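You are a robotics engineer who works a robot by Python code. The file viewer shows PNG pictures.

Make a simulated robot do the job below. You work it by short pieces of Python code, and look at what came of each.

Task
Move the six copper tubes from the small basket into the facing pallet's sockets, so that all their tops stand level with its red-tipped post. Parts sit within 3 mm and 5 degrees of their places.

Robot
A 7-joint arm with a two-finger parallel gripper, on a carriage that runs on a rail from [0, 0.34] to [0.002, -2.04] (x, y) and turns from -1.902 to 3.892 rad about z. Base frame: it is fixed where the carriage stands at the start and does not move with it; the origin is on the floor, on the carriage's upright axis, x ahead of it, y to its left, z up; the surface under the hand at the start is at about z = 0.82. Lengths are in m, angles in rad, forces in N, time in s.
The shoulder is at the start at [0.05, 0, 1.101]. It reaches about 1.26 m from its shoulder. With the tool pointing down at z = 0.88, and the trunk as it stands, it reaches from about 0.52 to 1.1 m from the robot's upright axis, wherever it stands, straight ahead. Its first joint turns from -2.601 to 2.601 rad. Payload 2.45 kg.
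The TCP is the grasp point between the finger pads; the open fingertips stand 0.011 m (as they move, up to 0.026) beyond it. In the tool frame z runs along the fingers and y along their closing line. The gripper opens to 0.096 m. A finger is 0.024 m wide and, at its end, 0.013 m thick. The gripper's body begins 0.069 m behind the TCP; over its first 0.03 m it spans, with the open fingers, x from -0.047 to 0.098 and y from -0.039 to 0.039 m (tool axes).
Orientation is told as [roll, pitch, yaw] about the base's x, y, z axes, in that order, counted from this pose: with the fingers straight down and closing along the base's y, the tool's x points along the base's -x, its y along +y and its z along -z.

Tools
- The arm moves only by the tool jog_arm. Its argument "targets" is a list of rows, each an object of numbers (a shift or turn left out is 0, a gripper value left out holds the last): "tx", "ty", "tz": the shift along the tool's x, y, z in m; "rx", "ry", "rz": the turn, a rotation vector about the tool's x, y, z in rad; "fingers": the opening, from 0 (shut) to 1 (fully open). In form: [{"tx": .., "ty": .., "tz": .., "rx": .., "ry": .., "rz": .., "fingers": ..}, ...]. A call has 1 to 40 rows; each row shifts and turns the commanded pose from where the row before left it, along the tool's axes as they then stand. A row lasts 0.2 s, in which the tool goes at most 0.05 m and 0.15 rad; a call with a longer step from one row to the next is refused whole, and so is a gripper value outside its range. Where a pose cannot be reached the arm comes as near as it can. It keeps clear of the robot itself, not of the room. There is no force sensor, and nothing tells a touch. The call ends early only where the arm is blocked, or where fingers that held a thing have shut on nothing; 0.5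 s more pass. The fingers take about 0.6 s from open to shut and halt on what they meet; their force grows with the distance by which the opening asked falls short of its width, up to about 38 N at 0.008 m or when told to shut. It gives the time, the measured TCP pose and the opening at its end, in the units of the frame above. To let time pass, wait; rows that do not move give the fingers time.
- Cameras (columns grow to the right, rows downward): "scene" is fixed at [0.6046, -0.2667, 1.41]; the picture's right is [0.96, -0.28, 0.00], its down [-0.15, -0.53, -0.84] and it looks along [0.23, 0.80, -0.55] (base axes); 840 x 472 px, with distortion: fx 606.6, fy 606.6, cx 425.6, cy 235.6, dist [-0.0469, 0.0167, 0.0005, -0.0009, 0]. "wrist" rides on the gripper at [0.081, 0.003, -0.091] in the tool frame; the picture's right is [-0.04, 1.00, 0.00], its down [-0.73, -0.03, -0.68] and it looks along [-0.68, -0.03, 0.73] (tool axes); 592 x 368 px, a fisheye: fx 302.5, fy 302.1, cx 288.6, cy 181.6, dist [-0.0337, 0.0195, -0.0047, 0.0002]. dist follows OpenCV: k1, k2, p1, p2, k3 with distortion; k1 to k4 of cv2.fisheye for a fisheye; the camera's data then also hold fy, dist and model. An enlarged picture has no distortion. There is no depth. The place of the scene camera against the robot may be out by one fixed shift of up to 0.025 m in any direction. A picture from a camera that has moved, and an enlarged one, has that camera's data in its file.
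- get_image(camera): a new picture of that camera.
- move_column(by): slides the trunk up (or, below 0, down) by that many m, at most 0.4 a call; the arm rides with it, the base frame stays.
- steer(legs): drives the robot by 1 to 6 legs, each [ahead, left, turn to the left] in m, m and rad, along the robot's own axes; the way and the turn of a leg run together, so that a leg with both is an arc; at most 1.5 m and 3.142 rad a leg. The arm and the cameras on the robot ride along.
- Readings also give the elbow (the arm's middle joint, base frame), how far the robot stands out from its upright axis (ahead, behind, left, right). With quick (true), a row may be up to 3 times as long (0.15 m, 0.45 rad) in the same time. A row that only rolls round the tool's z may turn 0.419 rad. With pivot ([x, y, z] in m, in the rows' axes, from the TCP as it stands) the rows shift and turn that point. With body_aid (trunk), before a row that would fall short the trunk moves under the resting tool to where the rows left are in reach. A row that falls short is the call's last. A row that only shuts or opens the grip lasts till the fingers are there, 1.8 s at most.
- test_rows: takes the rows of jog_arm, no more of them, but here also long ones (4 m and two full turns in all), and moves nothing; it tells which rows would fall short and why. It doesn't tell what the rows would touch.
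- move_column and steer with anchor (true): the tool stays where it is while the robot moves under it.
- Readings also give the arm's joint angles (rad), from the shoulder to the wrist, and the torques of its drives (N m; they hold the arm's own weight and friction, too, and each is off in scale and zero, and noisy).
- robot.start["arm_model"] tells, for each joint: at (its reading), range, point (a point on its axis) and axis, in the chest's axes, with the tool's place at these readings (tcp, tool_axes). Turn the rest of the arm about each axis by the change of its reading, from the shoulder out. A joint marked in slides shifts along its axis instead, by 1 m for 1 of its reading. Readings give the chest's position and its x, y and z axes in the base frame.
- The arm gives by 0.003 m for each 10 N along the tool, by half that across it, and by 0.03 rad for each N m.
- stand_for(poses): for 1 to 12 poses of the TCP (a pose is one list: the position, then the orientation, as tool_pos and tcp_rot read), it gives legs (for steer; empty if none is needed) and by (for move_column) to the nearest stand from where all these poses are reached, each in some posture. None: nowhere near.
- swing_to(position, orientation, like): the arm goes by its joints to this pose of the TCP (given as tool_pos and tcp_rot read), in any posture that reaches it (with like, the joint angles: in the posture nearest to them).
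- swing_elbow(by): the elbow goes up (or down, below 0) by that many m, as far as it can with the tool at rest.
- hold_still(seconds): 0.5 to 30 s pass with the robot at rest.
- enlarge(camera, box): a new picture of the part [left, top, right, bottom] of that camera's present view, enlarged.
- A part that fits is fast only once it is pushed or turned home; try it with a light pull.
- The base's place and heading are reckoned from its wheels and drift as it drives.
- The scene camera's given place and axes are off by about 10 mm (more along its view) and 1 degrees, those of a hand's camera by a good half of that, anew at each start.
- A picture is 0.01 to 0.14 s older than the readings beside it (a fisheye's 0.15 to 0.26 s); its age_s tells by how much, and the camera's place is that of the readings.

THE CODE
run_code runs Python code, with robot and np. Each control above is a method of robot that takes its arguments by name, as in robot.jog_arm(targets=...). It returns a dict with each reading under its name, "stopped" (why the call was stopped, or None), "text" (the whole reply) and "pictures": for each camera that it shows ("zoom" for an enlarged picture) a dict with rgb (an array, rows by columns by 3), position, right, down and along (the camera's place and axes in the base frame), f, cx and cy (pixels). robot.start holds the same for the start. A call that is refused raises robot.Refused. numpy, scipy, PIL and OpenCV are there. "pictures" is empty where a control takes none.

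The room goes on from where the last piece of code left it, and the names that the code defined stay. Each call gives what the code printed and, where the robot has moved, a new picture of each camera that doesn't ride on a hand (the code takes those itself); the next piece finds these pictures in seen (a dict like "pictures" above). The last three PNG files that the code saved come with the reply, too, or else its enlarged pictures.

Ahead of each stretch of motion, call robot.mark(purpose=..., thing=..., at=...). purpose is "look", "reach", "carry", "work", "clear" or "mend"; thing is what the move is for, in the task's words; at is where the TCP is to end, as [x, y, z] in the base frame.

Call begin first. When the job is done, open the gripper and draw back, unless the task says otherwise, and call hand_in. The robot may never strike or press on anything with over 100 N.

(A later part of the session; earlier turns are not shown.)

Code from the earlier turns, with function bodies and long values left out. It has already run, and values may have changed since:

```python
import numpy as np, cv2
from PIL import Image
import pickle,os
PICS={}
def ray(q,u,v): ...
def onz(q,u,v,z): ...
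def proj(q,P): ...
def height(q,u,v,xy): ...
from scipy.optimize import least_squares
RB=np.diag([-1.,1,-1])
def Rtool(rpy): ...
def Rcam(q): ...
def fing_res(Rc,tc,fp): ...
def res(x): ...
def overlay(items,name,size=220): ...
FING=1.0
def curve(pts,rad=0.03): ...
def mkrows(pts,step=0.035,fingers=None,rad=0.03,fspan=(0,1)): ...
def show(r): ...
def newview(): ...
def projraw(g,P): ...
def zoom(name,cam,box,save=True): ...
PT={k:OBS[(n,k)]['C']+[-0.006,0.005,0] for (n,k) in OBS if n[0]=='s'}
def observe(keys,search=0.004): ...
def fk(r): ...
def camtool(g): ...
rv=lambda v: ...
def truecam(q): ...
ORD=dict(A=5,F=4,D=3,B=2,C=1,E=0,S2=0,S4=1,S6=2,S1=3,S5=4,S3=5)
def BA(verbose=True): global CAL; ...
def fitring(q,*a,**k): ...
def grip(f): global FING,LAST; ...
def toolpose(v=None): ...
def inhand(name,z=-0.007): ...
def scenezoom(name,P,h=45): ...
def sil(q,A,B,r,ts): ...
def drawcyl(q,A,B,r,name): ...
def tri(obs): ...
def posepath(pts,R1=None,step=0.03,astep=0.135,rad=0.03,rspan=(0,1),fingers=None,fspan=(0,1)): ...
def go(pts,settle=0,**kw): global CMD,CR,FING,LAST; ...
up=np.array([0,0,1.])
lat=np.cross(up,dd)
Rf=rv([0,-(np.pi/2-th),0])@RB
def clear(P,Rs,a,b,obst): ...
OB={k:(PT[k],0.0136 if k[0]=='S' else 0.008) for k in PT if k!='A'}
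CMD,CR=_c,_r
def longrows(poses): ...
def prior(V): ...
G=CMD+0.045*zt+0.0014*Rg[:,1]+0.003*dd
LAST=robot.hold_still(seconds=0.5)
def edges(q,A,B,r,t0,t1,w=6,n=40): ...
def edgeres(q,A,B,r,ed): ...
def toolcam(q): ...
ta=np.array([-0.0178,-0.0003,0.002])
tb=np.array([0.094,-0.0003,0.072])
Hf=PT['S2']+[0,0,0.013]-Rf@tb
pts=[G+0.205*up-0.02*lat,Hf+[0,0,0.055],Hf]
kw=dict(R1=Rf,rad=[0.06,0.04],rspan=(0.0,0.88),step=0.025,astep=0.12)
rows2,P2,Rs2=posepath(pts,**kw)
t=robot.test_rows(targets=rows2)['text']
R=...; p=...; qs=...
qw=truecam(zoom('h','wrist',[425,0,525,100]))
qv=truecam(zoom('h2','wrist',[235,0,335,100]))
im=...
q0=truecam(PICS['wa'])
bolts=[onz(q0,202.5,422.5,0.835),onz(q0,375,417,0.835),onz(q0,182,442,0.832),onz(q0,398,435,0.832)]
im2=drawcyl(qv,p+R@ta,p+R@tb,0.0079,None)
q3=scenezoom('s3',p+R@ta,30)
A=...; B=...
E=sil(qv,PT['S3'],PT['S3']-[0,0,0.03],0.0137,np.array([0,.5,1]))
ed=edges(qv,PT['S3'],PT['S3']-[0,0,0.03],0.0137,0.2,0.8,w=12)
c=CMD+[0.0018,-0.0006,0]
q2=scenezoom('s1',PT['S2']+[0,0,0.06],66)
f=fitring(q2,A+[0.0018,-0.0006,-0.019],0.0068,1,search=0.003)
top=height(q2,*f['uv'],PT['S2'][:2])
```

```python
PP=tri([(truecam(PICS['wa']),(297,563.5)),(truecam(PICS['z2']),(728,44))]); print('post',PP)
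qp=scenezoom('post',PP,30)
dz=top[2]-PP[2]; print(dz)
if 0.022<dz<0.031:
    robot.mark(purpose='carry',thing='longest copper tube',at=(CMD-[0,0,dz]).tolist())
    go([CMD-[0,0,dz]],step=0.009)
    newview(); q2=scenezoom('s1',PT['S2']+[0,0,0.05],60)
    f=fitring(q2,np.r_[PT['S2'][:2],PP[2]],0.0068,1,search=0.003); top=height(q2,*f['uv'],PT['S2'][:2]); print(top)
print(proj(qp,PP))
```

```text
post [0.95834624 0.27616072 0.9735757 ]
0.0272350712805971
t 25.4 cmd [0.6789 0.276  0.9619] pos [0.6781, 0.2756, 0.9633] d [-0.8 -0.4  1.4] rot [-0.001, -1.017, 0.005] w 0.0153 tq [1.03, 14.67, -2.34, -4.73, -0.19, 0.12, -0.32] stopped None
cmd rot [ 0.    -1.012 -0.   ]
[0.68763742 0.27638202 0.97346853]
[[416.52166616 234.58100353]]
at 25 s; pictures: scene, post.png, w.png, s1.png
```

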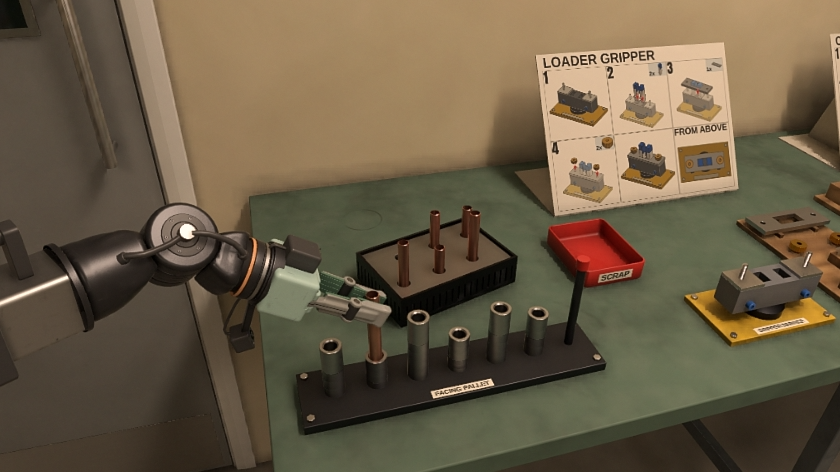

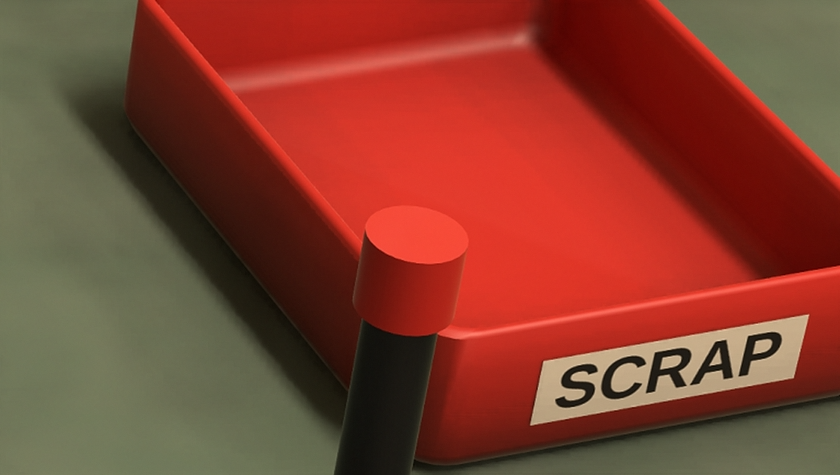

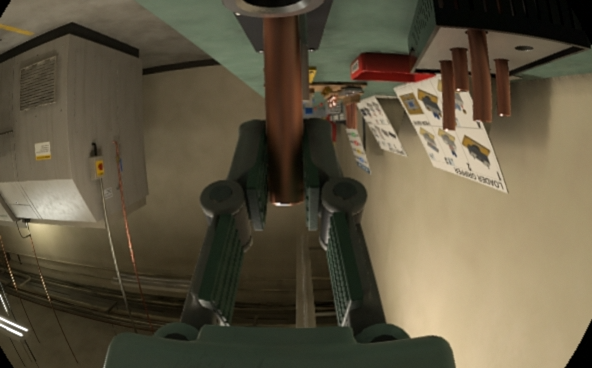

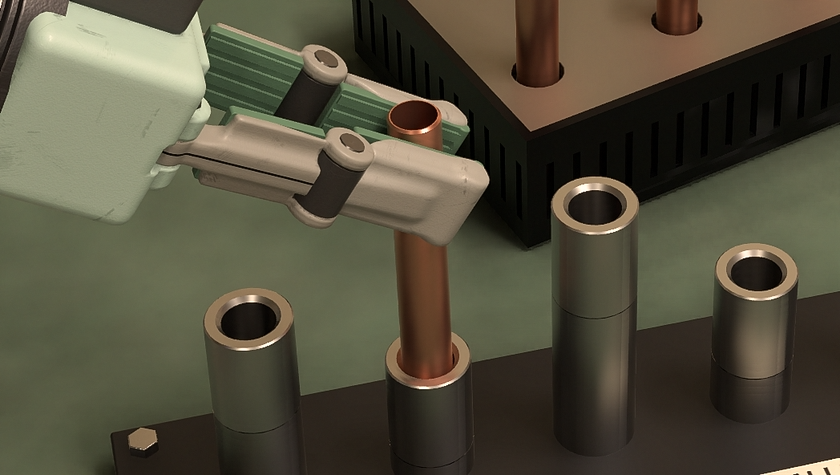

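```python
PT0={k:v.copy() for k,v in PT.items()}
def topcheck(keys):
    for k in keys:
        c=np.r_[PT0[k][:2],PP[2]]; q=scenezoom('tc',c,30); os.remove('tc.png'); f=fitring(q,c,0.0068,1,search=0.004); t=height(q,*f['uv'],c[:2])
        print(k,'top vs post/socket mm',((t-c)*1000).round(1),'r',round(f['r'],4),f['n'])
robot.mark(purpose='clear',thing='longest copper tube',at=(CMD+[0,0,0.06]).tolist())
grip(0.42)
g=PT0['F']+[-0.0003,0,-0.007]
robot.mark(purpose='reach',thing='second longest copper tube',at=g.tolist())
go([[CMD[0]-0.005,CMD[1],1.06],[g[0],g[1],1.045],g],R1=RB,rspan=(0.1,0.75),rad=[0.055,0.05],step=0.035,settle=1)
newview(); p,R=toolpose(); print(PT0['F']-p); qq,f=inhand('h',z=p[2]-PT0['F'][2])
topcheck(['S2'])
```

```text
t 26.2 cmd [0.6789 0.276  0.9619] pos [0.6788, 0.2769, 0.9615] d [-0.1  0.9 -0.4] rot [0.002, -1.009, 0.001] w 0.04 tq [1.21, 15.78, -0.99, -3.58, -0.18, 0.62, -0.24] stopped None
t 29.9 cmd [0.881  0.4603 0.9399] pos [0.883, 0.4604, 0.9399] d [2.  0.1 0. ] rot [0.0, -0.001, -0.001] w 0.04 tq [1.01, 28.13, 2.69, -1.03, 0.36, -0.02, -0.18] stopped None
cmd rot [-0.  0. -0.]
[-1.67253414e-03  6.31776123e-05  6.93638480e-03]
rim at assumed z [-5.26 -0.22  6.94] r 0.00662 rms 2e-05 72 by size [-2.51 -0.42  3.91]
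S2 top vs post/socket mm [-0.1  0.  -0.4] r 0.0069 72
at 30 s; pictures: scene, w.png, h.png
```

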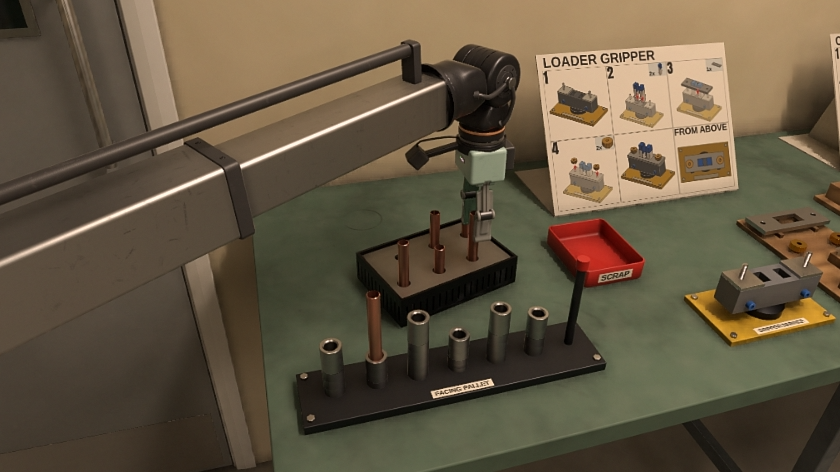

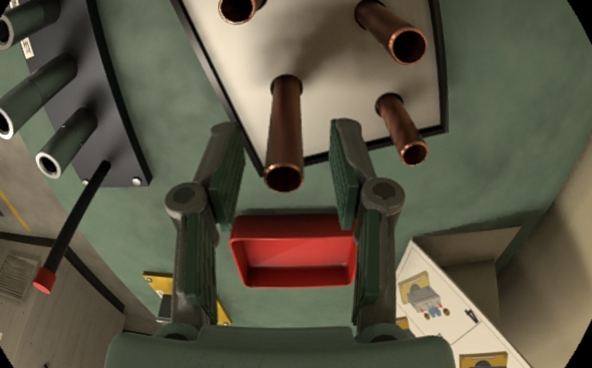

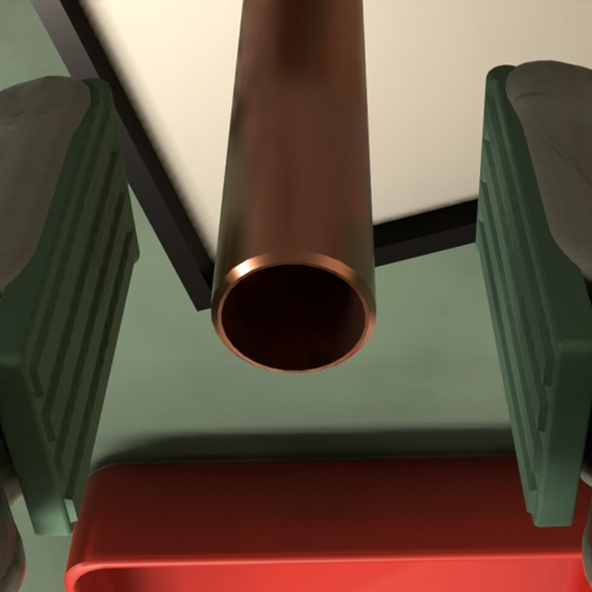

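```python
LEN={k:0.082+0.01*ORD[k] for k in 'ABCDEF'}
NAME=dict(F='second longest copper tube',D='third longest copper tube',B='third shortest copper tube',C='second shortest copper tube',E='shortest copper tube')
def close(shift=None):
    global CMD,FING,LAST
    rows=[]
    if shift is not None:
        t=CR.T@np.array(shift); rows=[dict(tx=float(t[0]),ty=float(t[1]),tz=float(t[2]),fingers=0.28)]; CMD=CMD+shift
    LAST=robot.jog_arm(targets=rows+[dict(fingers=0.0)]); FING=0.0; show(LAST)
def carry(k,sk,hz=0.007):
    s=PT0[sk]; below=LEN[k]-hz; zc=max(0.945,s[2]+0.045)+below
    robot.mark(purpose='carry',thing=NAME[k],at=[s[0],s[1],PP[2]-hz])
    go([[CMD[0],CMD[1],zc],[s[0],s[1],zc],[s[0],s[1],s[2]+0.012+below]],step=0.028,rad=[0.06,0.03],settle=2)
def measure(k,sk):
    global qw,qs
    v=newview(); s=PT0[sk]
    qq,f=inhand('h',z=-0.0065)
    qs=scenezoom('s',s+[0,0,0.03],42); qw=truecam(zoom('h2','wrist',[245,35,325,115]))
    Image.fromarray(np.hstack([PICS['h']['rgb'],PICS['h2']['rgb']])).save('h.png'); os.remove('h2.png'); return qq,f
robot.mark(purpose='reach',thing=NAME['F'],at=(CMD+[-0.0023,0,-0.002]).tolist())
close(np.array([-0.0023,0,-0.002]))
if 0.012<LAST['width']<0.018:
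    carry('F','S4'); qq,f=measure('F','S4')
```

```text
t 30.6 cmd [0.8787 0.4603 0.9379] pos [0.88, 0.4621, 0.9379] d [1.3 1.8 0. ] rot [0.0, -0.003, -0.001] w 0.0156 tq [0.75, 28.17, 3.28, -1.02, 0.38, -0.15, -0.17] stopped None
t 33.8 cmd [0.7967 0.2761 1.0144] pos [0.7946, 0.2761, 1.0141] d [-2.1 -0.  -0.3] rot [0.0, -0.001, -0.001] w 0.0156 tq [1.26, 23.11, 7.15, 1.92, 0.38, -0.02, -0.18] stopped None
cmd rot [-0.  0. -0.]
rim at assumed z [ 3.18 -0.24  6.5 ] r 0.00716 rms 2e-05 72 by size [-3.600e-01 -1.000e-02  1.002e+01]
at 34 s; pictures: scene, w.png, s.png, h.png
```

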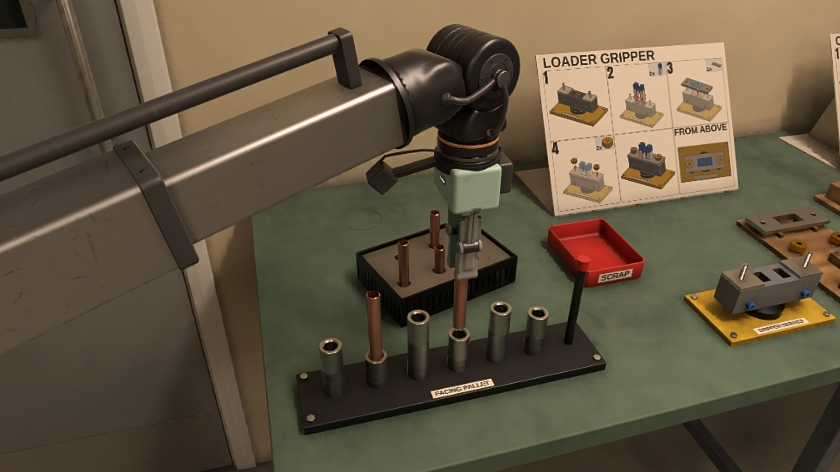

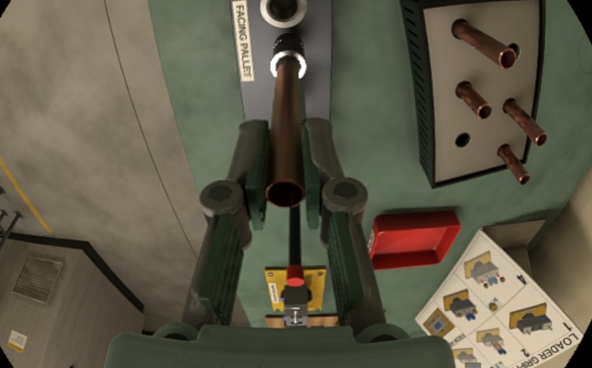

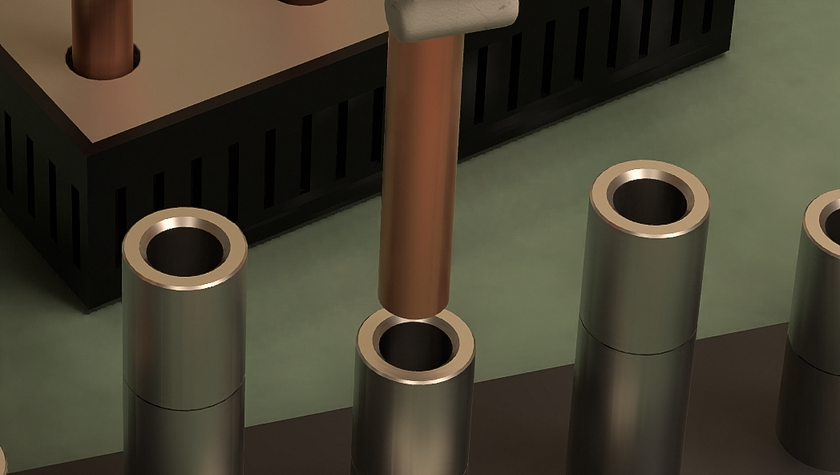

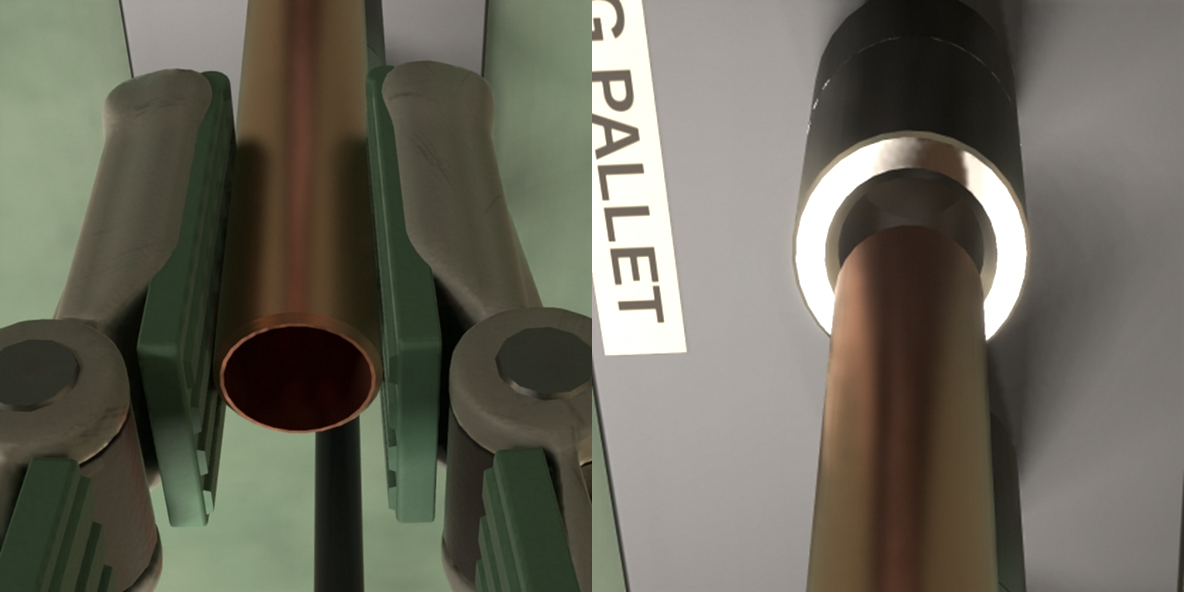

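```python
def fittube(k,sk,f):
    s=PT0[sk]; p,R=toolpose(); L=LEN[k]
    m=lambda th:(th>np.radians(75))&(th<np.radians(285))
    fs=fitring(qw,s,0.01305,-1,search=0.003,mask=m); sh=s-fs['C']
    w2=dict(qw,position=qw['position']+sh); w1=truecam(PICS['h']); w1['position']=w1['position']+sh
    A=p+sh+[0,0,0.008]; A=height(w1,*f['uv'],A[:2]); B=A-[0,0,L]
    for wd in (12,6,4):
        e1=edges(qs,A,B,0.0079,0.05/L,0.97,w=wd); e2=edges(w2,A,B,0.0079,0.05/L,0.97,w=wd+3)
        def mk(x): a=A+x[:3]; return a,np.r_[B[:2]+x[3:],a[2]-L]
        r=least_squares(lambda x:np.r_[edgeres(qs,*mk(x),0.0079,e1),0.5*edgeres(w2,*mk(x),0.0079,e2),2*(proj(w1,mk(x)[0])[0]-f['uv'])],np.zeros(5),x_scale=0.001,loss='soft_l1',f_scale=0.5)
        A,B=mk(r.x)
    print('ring shift',(sh*1000).round(1),round(fs['r'],5),'| top-socket',((A-s)*1000).round(1),'foot-socket',((B-s)*1000).round(1))
    a=drawcyl(qs,A,B,0.0079,None); b=drawcyl(w2,A,B,0.0079,None)
    Image.fromarray(np.hstack([a[:,200:640],cv2.resize(b,(475,475),interpolation=cv2.INTER_AREA)])).save('s.png'); return A,B
A,B=fittube('F','S4',f)
```

```text
ring shift [0.6 0.2 0. ] 0.0131 | top-socket [-1.500e+00  1.000e-01  1.364e+02] foot-socket [-1.2 -0.  14.4]
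at 34 s; pictures: s.png
```

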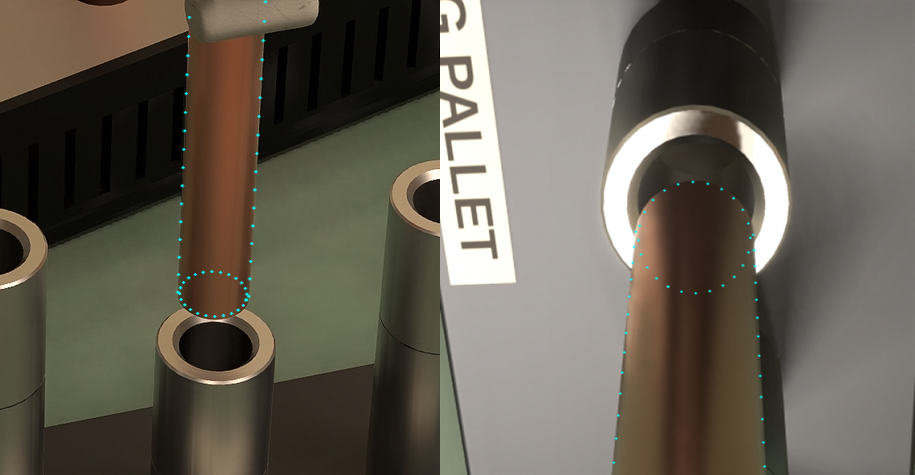

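```python
def insert(k,sk,A,B):
    s=PT0[sk]; off=s-(0.75*B+0.25*A); c=CMD+[off[0],off[1],0]; dz=A[2]-PP[2]
    assert np.hypot(*off[:2])<0.004 and 0.04<dz<0.056
    robot.mark(purpose='carry',thing=NAME[k],at=(c-[0,0,dz]).tolist())
    go([c-[0,0,0.005],c-[0,0,dz]],step=0.009,rad=0.002)
    newview(); qq,f=inhand('h',z=-0.0065); scenezoom('s',s+[0,0,0.04],50)
insert('F','S4',A,B)
```

```text
t 35.4 cmd [0.798  0.2762 0.9642] pos [0.7977, 0.2748, 0.9651] d [-0.3 -1.4  0.9] rot [0.0, -0.001, -0.001] w 0.0156 tq [1.17, 21.49, 4.49, -0.04, 0.39, 0.03, -0.19] stopped None
cmd rot [-0.  0. -0.]
rim at assumed z [ 3.23 -0.25  6.5 ] r 0.00716 rms 2e-05 71 by size [-3.000e-01 -1.000e-02  1.001e+01]
at 35 s; pictures: scene, w.png, h.png, s.png
```

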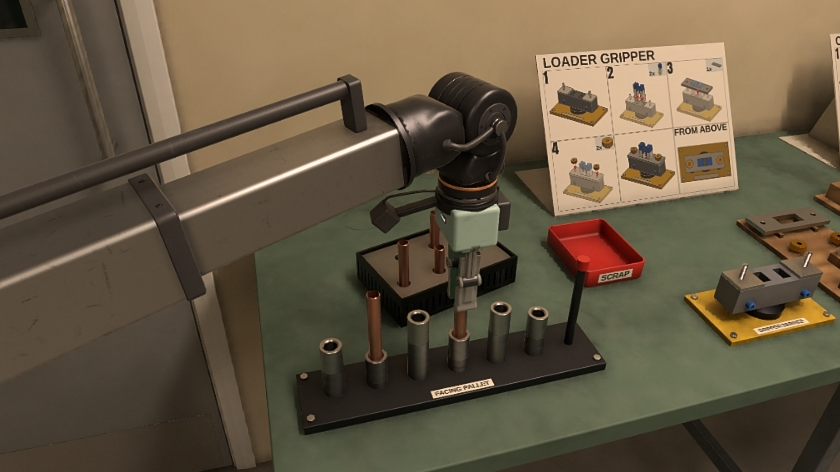

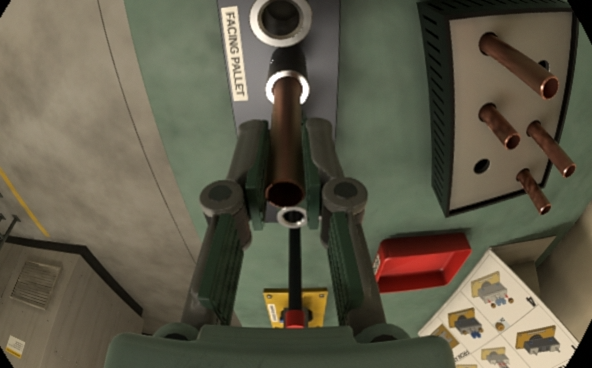

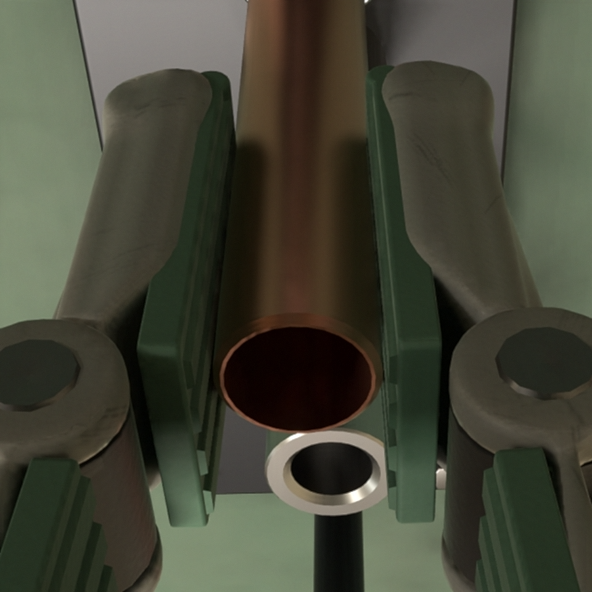

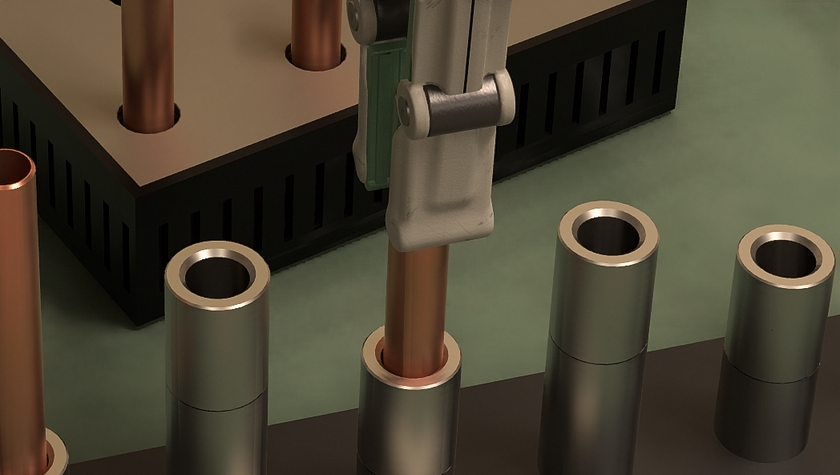

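```python
def nexttube(prev,k):
    robot.mark(purpose='clear',thing=NAME[prev],at=(CMD+[0,0,0.06]).tolist())
    grip(0.42)
    g=PT0[k]+[-0.0005,0,-0.007]
    robot.mark(purpose='reach',thing=NAME[k],at=g.tolist())
    go([[CMD[0],CMD[1],1.045],[g[0],g[1],max(g[2]+0.085,1.0)],g],rad=[0.04,0.04],step=0.033,settle=2)
    newview(); p,R=toolpose(); print(((PT0[k]-p)*1000).round(1)); inhand('h',z=p[2]-PT0[k][2])
nexttube('F','D'); topcheck(['S2','S4'])
```

```text
t 36.0 cmd [0.798  0.2762 0.9642] pos [0.7978, 0.276, 0.9639] d [-0.2 -0.2 -0.3] rot [0.003, 0.004, -0.003] w 0.0404 tq [1.1, 23.32, 5.07, 0.62, 0.43, -0.17, -0.2] stopped None
t 38.5 cmd [0.7613 0.4257 0.9297] pos [0.7626, 0.4268, 0.9307] d [1.3 1.1 1. ] rot [0.003, 0.004, -0.003] w 0.0404 tq [1.24, 24.17, 3.03, -0.63, 0.41, -0.02, -0.22] stopped None
cmd rot [-0.  0. -0.]
[-0.4 -0.8  6.2]
rim at assumed z [-1.89 -0.8   6.2 ] r 0.00673 rms 0.0 72 by size [-0.41 -0.91  4.62]
S2 top vs post/socket mm [-0.1  0.  -0.4] r 0.0069 72
S4 top vs post/socket mm [ 0.4 -0.2  0.2] r 0.0069 72
at 39 s; pictures: scene, w.png, h.png
```

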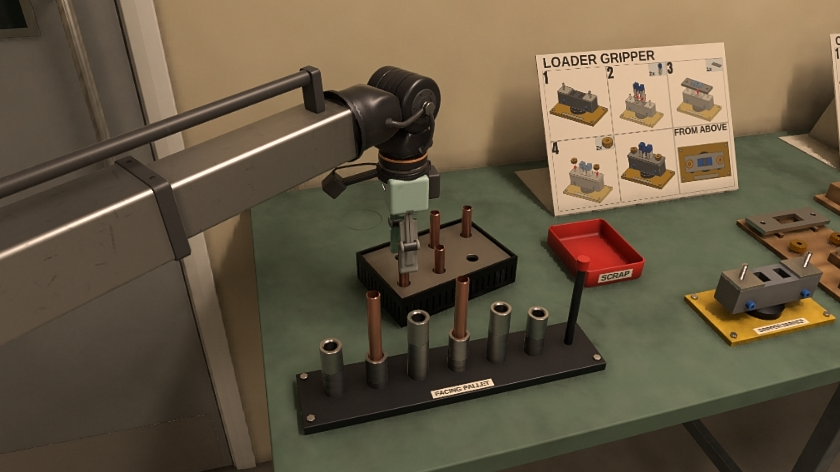

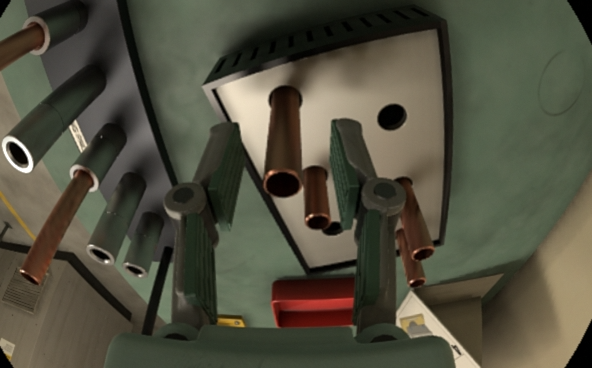

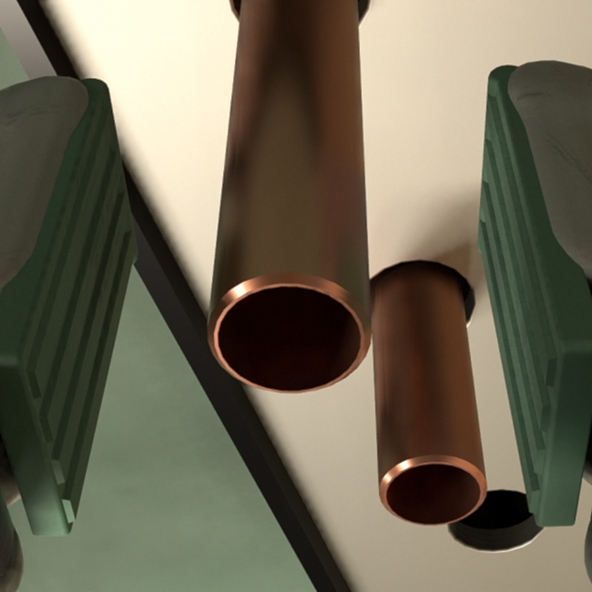

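```python
PLACED={'A':'S2','F':'S4'}
def carry(k,sk,hz=0.006,via=None):
    s=PT0[sk]; below=LEN[k]-hz; zc=max(0.945,s[2]+0.045)+below
    ob={j:(PT0[j],0.008) for j in 'ABCDEF' if j not in PLACED and j!=k}
    ob.update({j:((np.r_[PT0[j][:2],PP[2]] if j in PLACED.values() else PT0[j]),0.0137) for j in PT0 if j[0]=='S' and j!=sk}); ob['post']=(PP,0.008)
    pts=[[CMD[0],CMD[1],zc]]+([[via[0],via[1],zc]] if via else [])+[[s[0],s[1],zc],[s[0],s[1],s[2]+0.012+below]]
    kw=dict(step=0.028,rad=[0.06]+([0.09] if via else [])+[0.03])
    rows,P,Rs=posepath(pts,**dict(kw,step=0.005)); cl=clear(P,Rs,np.array([0,0,-hz]),np.array([0,0,below]),ob); print({a:float(b) for a,b in cl.items()})
    assert min(cl.values())>15
    robot.mark(purpose='carry',thing=NAME[k],at=[s[0],s[1],PP[2]-hz])
    go(pts,settle=2,**kw)
def take(k,sk,shift=None,**kw):
    global A,B
    robot.mark(purpose='reach',thing=NAME[k],at=CMD.tolist())
    close(shift)
    assert 0.012<LAST['width']<0.018
    carry(k,sk,**kw)
    assert 0.012<LAST['width']<0.018
    qq,f=measure(k,sk); A,B=fittube(k,sk,f)
np.set_printoptions(suppress=True)
take('D','S6')
```

```text
t 39.3 cmd [0.7613 0.4257 0.9297] pos [0.7626, 0.4268, 0.9307] d [1.3 1.1 1. ] rot [0.003, 0.004, -0.003] w 0.0157 tq [1.24, 24.32, 2.85, -0.73, 0.4, -0.13, -0.17] stopped None
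{'B': 94.6, 'C': 149.6, 'E': 45.2, 'S1': 174.3, 'S2': 134.5, 'S3': 97.0, 'S4': 56.5, 'S5': 29.4, 'post': 37.3}
t 42.4 cmd [0.9051 0.2762 1.0154] pos [0.9042, 0.2772, 1.0163] d [-0.9  1.   0.9] rot [0.002, -0.003, -0.002] w 0.0157 tq [0.52, 26.97, 6.61, 1.84, 0.36, -0.03, -0.19] stopped None
cmd rot [-0.  0. -0.]
rim at assumed z [0.15 0.01 6.5 ] r 0.00697 rms 1e-05 72 by size [-1.14  0.1   7.83]
ring shift [ 1.4 -0.1  0. ] 0.01301 | top-socket [ -0.3   1.3 125.6] foot-socket [ 0.4  1.1 13.6]
at 42 s; pictures: scene, w.png, h.png, s.png
```

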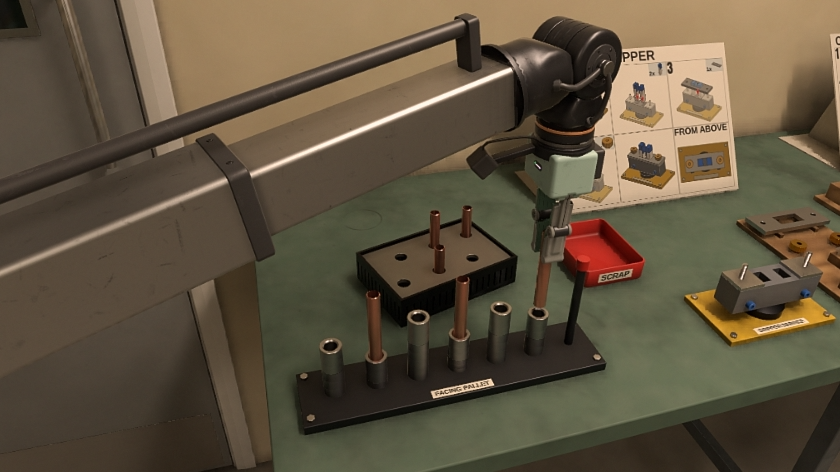

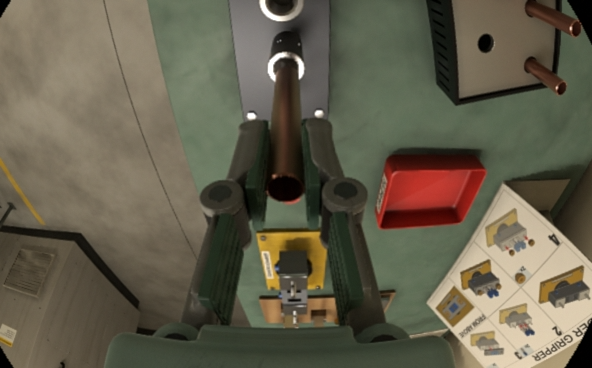

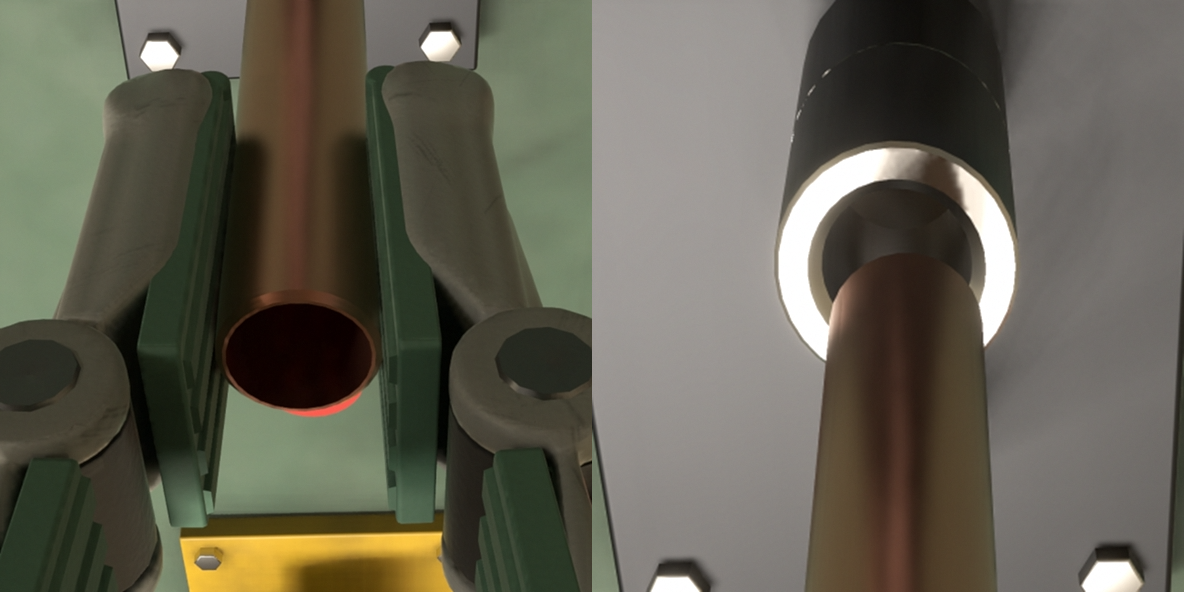

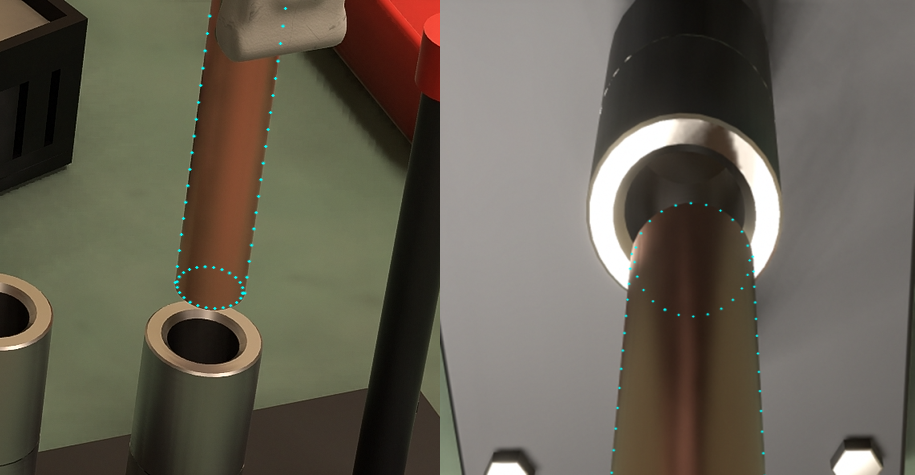

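```python
insert('D','S6',A,B)
```

```text
t 44.2 cmd [0.9049 0.275  0.966 ] pos [0.9047, 0.2754, 0.9671] d [-0.2  0.4  1.1] rot [0.004, -0.003, -0.002] w 0.0157 tq [1.15, 24.78, 4.69, 0.41, 0.2, 0.03, -0.19] stopped None
cmd rot [-0.  0. -0.]
rim at assumed z [ 0.1  -0.01  6.5 ] r 0.00698 rms 0.0 72 by size [-1.24  0.07  7.89]
at 44 s; pictures: scene, w.png, h.png, s.png
```

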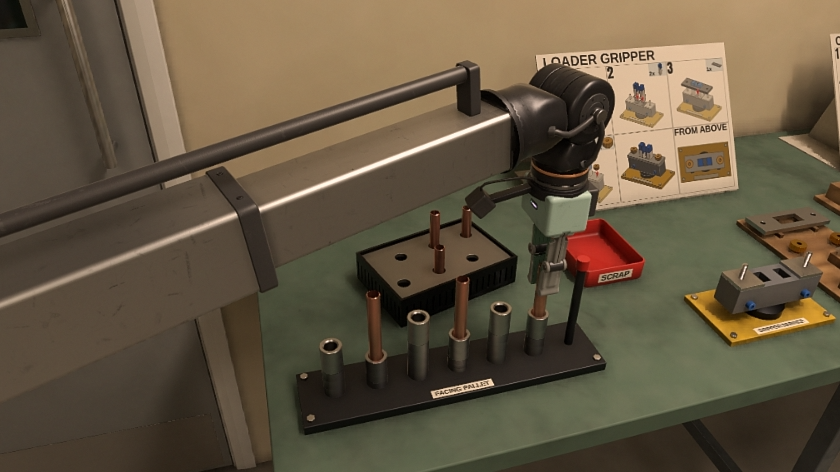

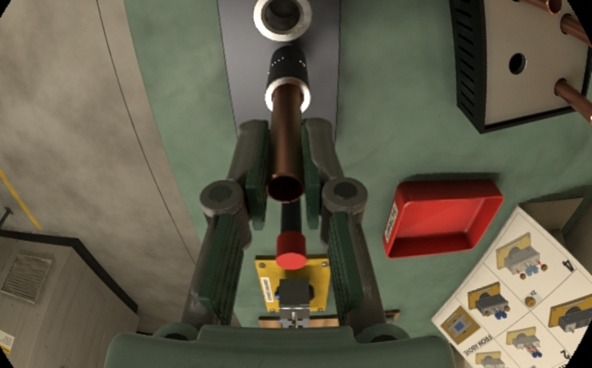

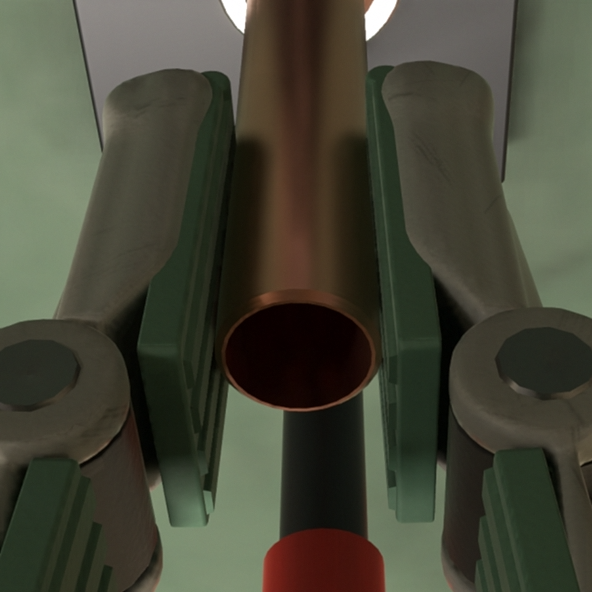

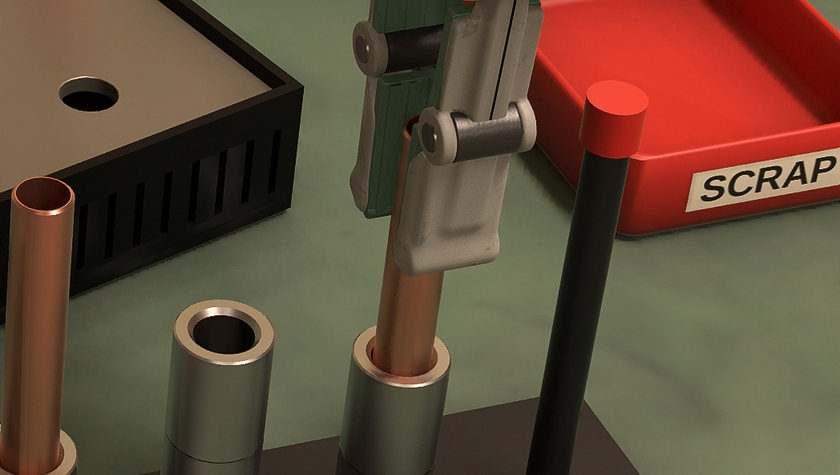

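```python
PLACED['D']='S6'
nexttube('D','B'); topcheck(PLACED.values())
```

```text
t 45.0 cmd [0.9049 0.275  0.966 ] pos [0.9044, 0.2752, 0.9665] d [-0.5  0.2  0.5] rot [0.004, -0.003, -0.002] w 0.0406 tq [0.76, 26.87, 4.15, -0.36, 0.35, -0.08, -0.18] stopped None
t 48.1 cmd [0.8333 0.5093 0.9198] pos [0.8323, 0.5093, 0.9187] d [-1.   0.  -1.1] rot [0.0, -0.002, -0.002] w 0.0406 tq [0.82, 27.44, 1.92, -1.63, 0.41, -0.07, -0.16] stopped None
cmd rot [-0.  0. -0.]
[ 1.1 -0.5  8.1]
rim at assumed z [-1.34 -0.42  8.06] r 0.00672 rms 2e-05 72 by size [ 0.29 -0.53  6.37]
S2 top vs post/socket mm [-0.1  0.  -0.4] r 0.0069 72
S4 top vs post/socket mm [ 0.4 -0.2  0.2] r 0.0069 72
S6 top vs post/socket mm [ 0.4 -0.2 -0.1] r 0.0068 72
at 48 s; pictures: scene, w.png, h.png
```

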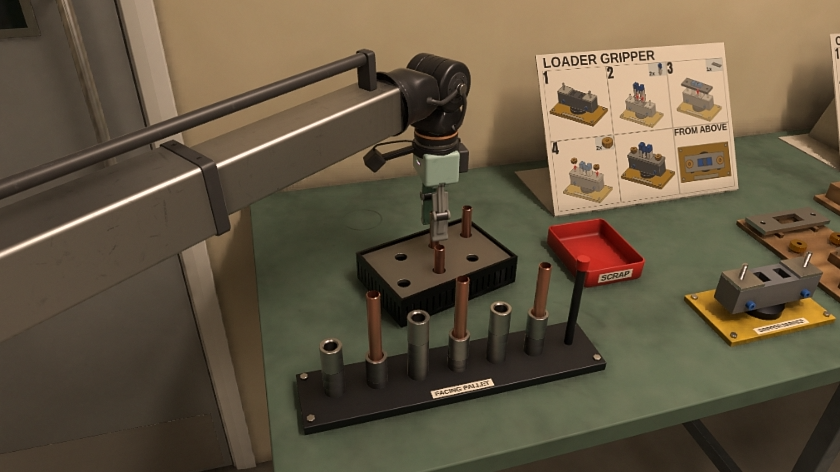

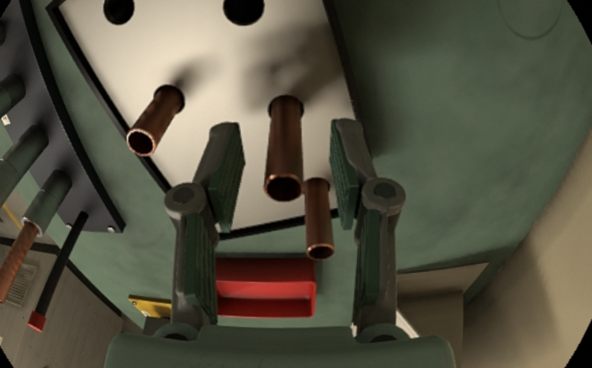

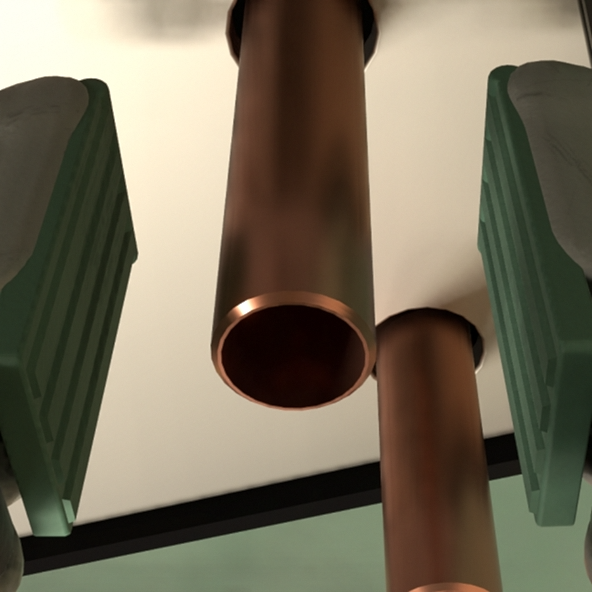

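```python
take('B','S1',hz=0.008,via=(0.67,0.365))
```

```text
t 48.9 cmd [0.8333 0.5093 0.9198] pos [0.8335, 0.5092, 0.9192] d [ 0.2 -0.1 -0.6] rot [0.0, -0.002, -0.002] w 0.0158 tq [0.62, 27.41, 2.35, -1.02, 0.38, -0.14, -0.19] stopped None
{'C': 46.7, 'E': 48.4, 'S2': 28.6, 'S3': 82.3, 'S4': 125.5, 'S5': 168.0, 'S6': 200.5, 'post': 241.5}
t 52.8 cmd [0.6341 0.2762 1.0135] pos [0.6328, 0.2759, 1.0119] d [-1.3 -0.3 -1.6] rot [0.0, -0.002, -0.002] w 0.0158 tq [0.59, 18.36, 8.61, 3.28, 0.36, -0.02, -0.15] stopped None
cmd rot [-0.  0. -0.]
rim at assumed z [ 3.65 -0.37  6.5 ] r 0.0071 rms 2e-05 72 by size [ 0.83 -0.18  9.3 ]
ring shift [ 0.7 -0.2  0. ] 0.01293 | top-socket [ -0.3  -0.1 115.1] foot-socket [-0.5  0.3 13.1]
at 53 s; pictures: scene, w.png, h.png, s.png
```

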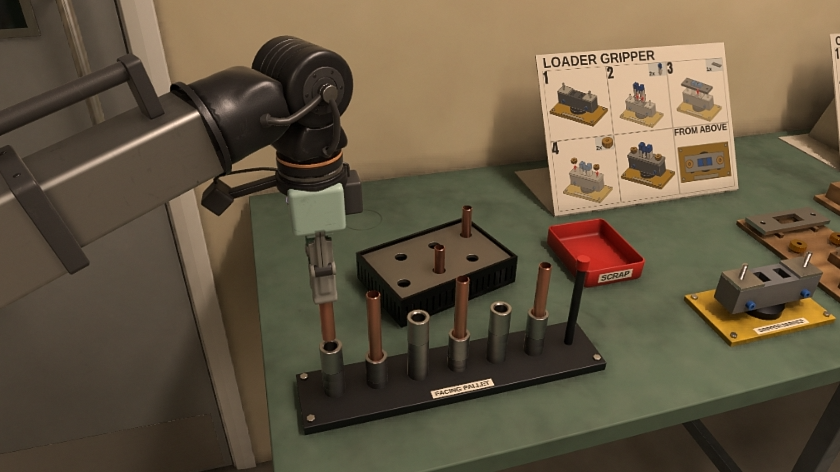

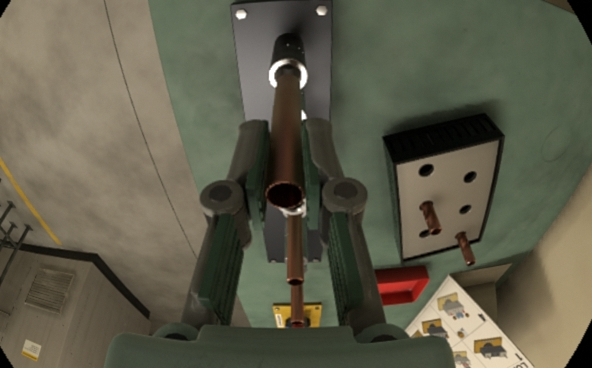

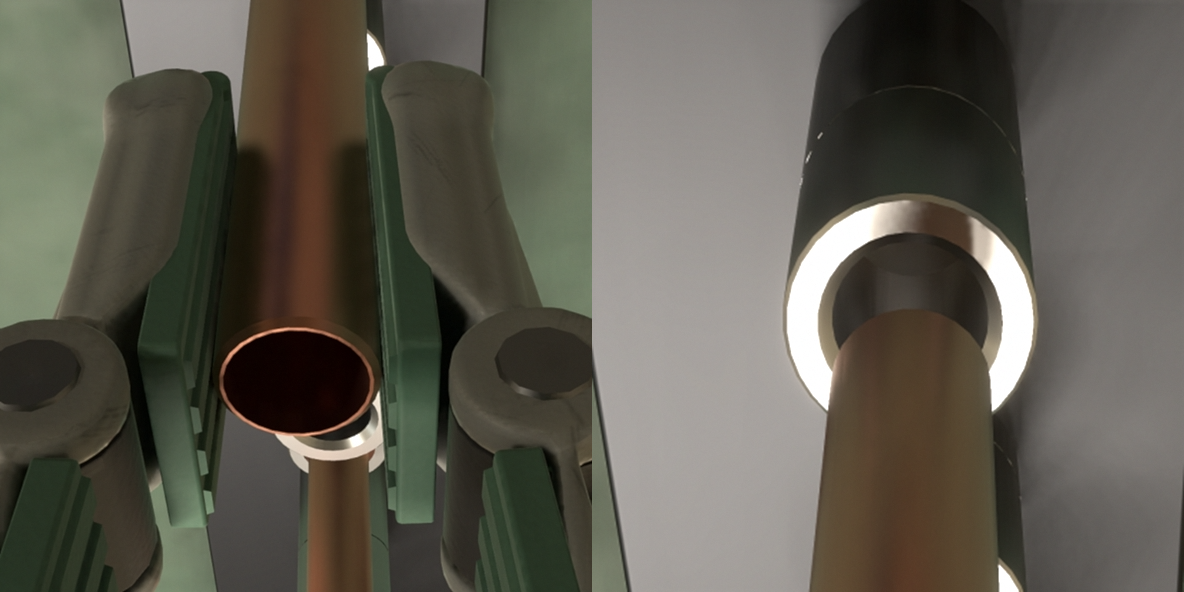

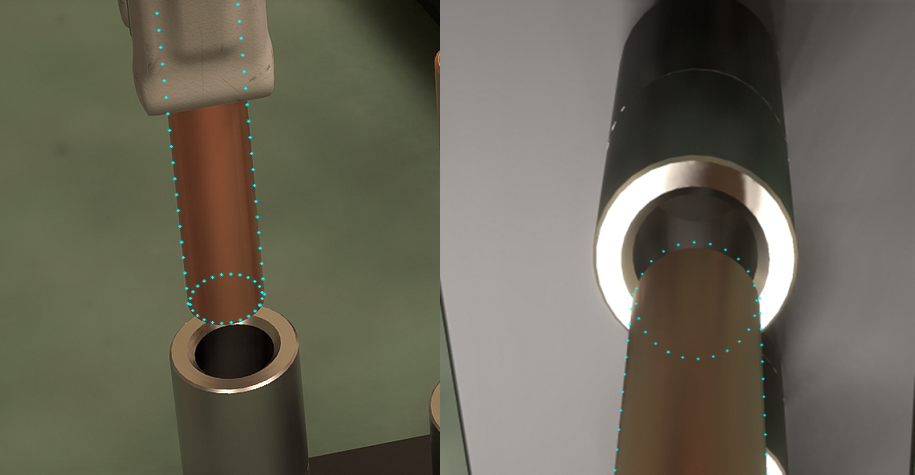

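```python
insert('B','S1',A,B)
```

```text
t 54.7 cmd [0.6345 0.276  0.9644] pos [0.6343, 0.2752, 0.9651] d [-0.2 -0.8  0.7] rot [-0.002, -0.001, -0.001] w 0.0158 tq [0.79, 17.29, 5.83, 1.18, 0.75, -0.05, -0.23] stopped None
cmd rot [-0.  0. -0.]
rim at assumed z [ 3.68 -0.37  6.5 ] r 0.0071 rms 2e-05 72 by size [ 0.83 -0.18  9.31]
at 55 s; pictures: scene, w.png, h.png, s.png
```

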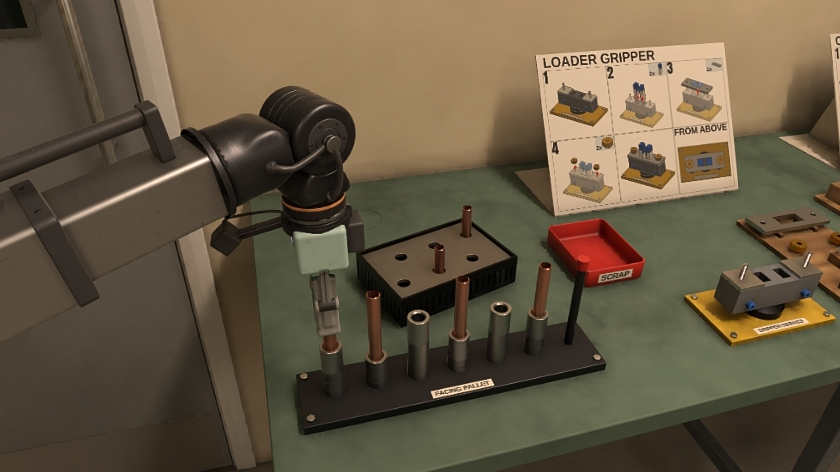

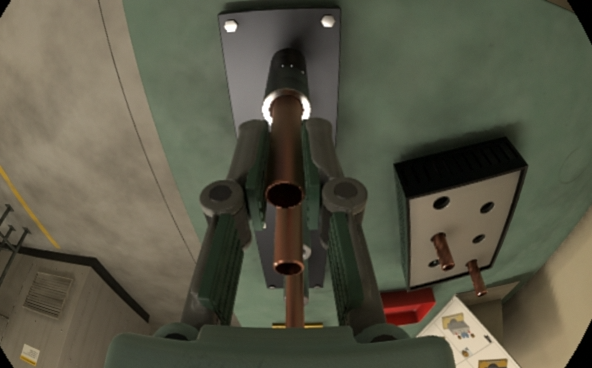

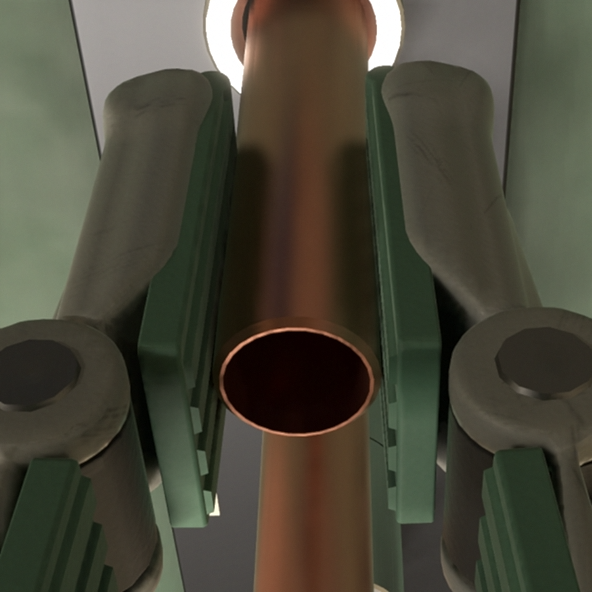

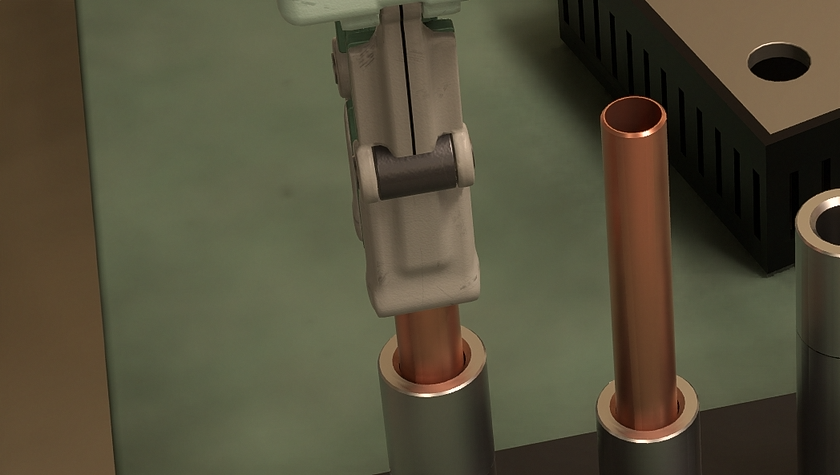

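```python
PLACED['B']='S1'
q=truecam(PICS['z1']); print('sign foot',onz(q,779,99,0.82),onz(q,692,0,0.82))
nexttube('B','C'); topcheck(PLACED.values())
```

```text
sign foot [1.10026218 0.60850873 0.82      ] [1.10119315 0.73781667 0.82      ]
t 55.3 cmd [0.6345 0.276  0.9644] pos [0.6331, 0.2772, 0.9641] d [-1.4  1.2 -0.3] rot [-0.002, -0.003, -0.001] w 0.0402 tq [1.02, 18.1, 5.69, 1.46, 0.46, -0.09, -0.18] stopped None
t 59.2 cmd [0.893  0.5266 0.9098] pos [0.8934, 0.5264, 0.9077] d [ 0.4 -0.2 -2.1] rot [-0.002, -0.001, -0.001] w 0.0402 tq [1.14, 29.61, 1.31, -2.19, 0.41, -0.03, -0.19] stopped None
cmd rot [-0.  0. -0.]
[ 0.3  0.6 10. ]
rim at assumed z [-2.75  0.52 10.01] r 0.00667 rms 2e-05 72 by size [-0.57  0.39  7.78]
S2 top vs post/socket mm [-0.1  0.  -0.4] r 0.0069 72
S4 top vs post/socket mm [ 0.4 -0.2  0.2] r 0.0069 72
S6 top vs post/socket mm [ 0.4 -0.2 -0.1] r 0.0068 72
S1 top vs post/socket mm [ 0.  -0.   0.3] r 0.0069 72
at 59 s; pictures: scene, w.png, h.png
```

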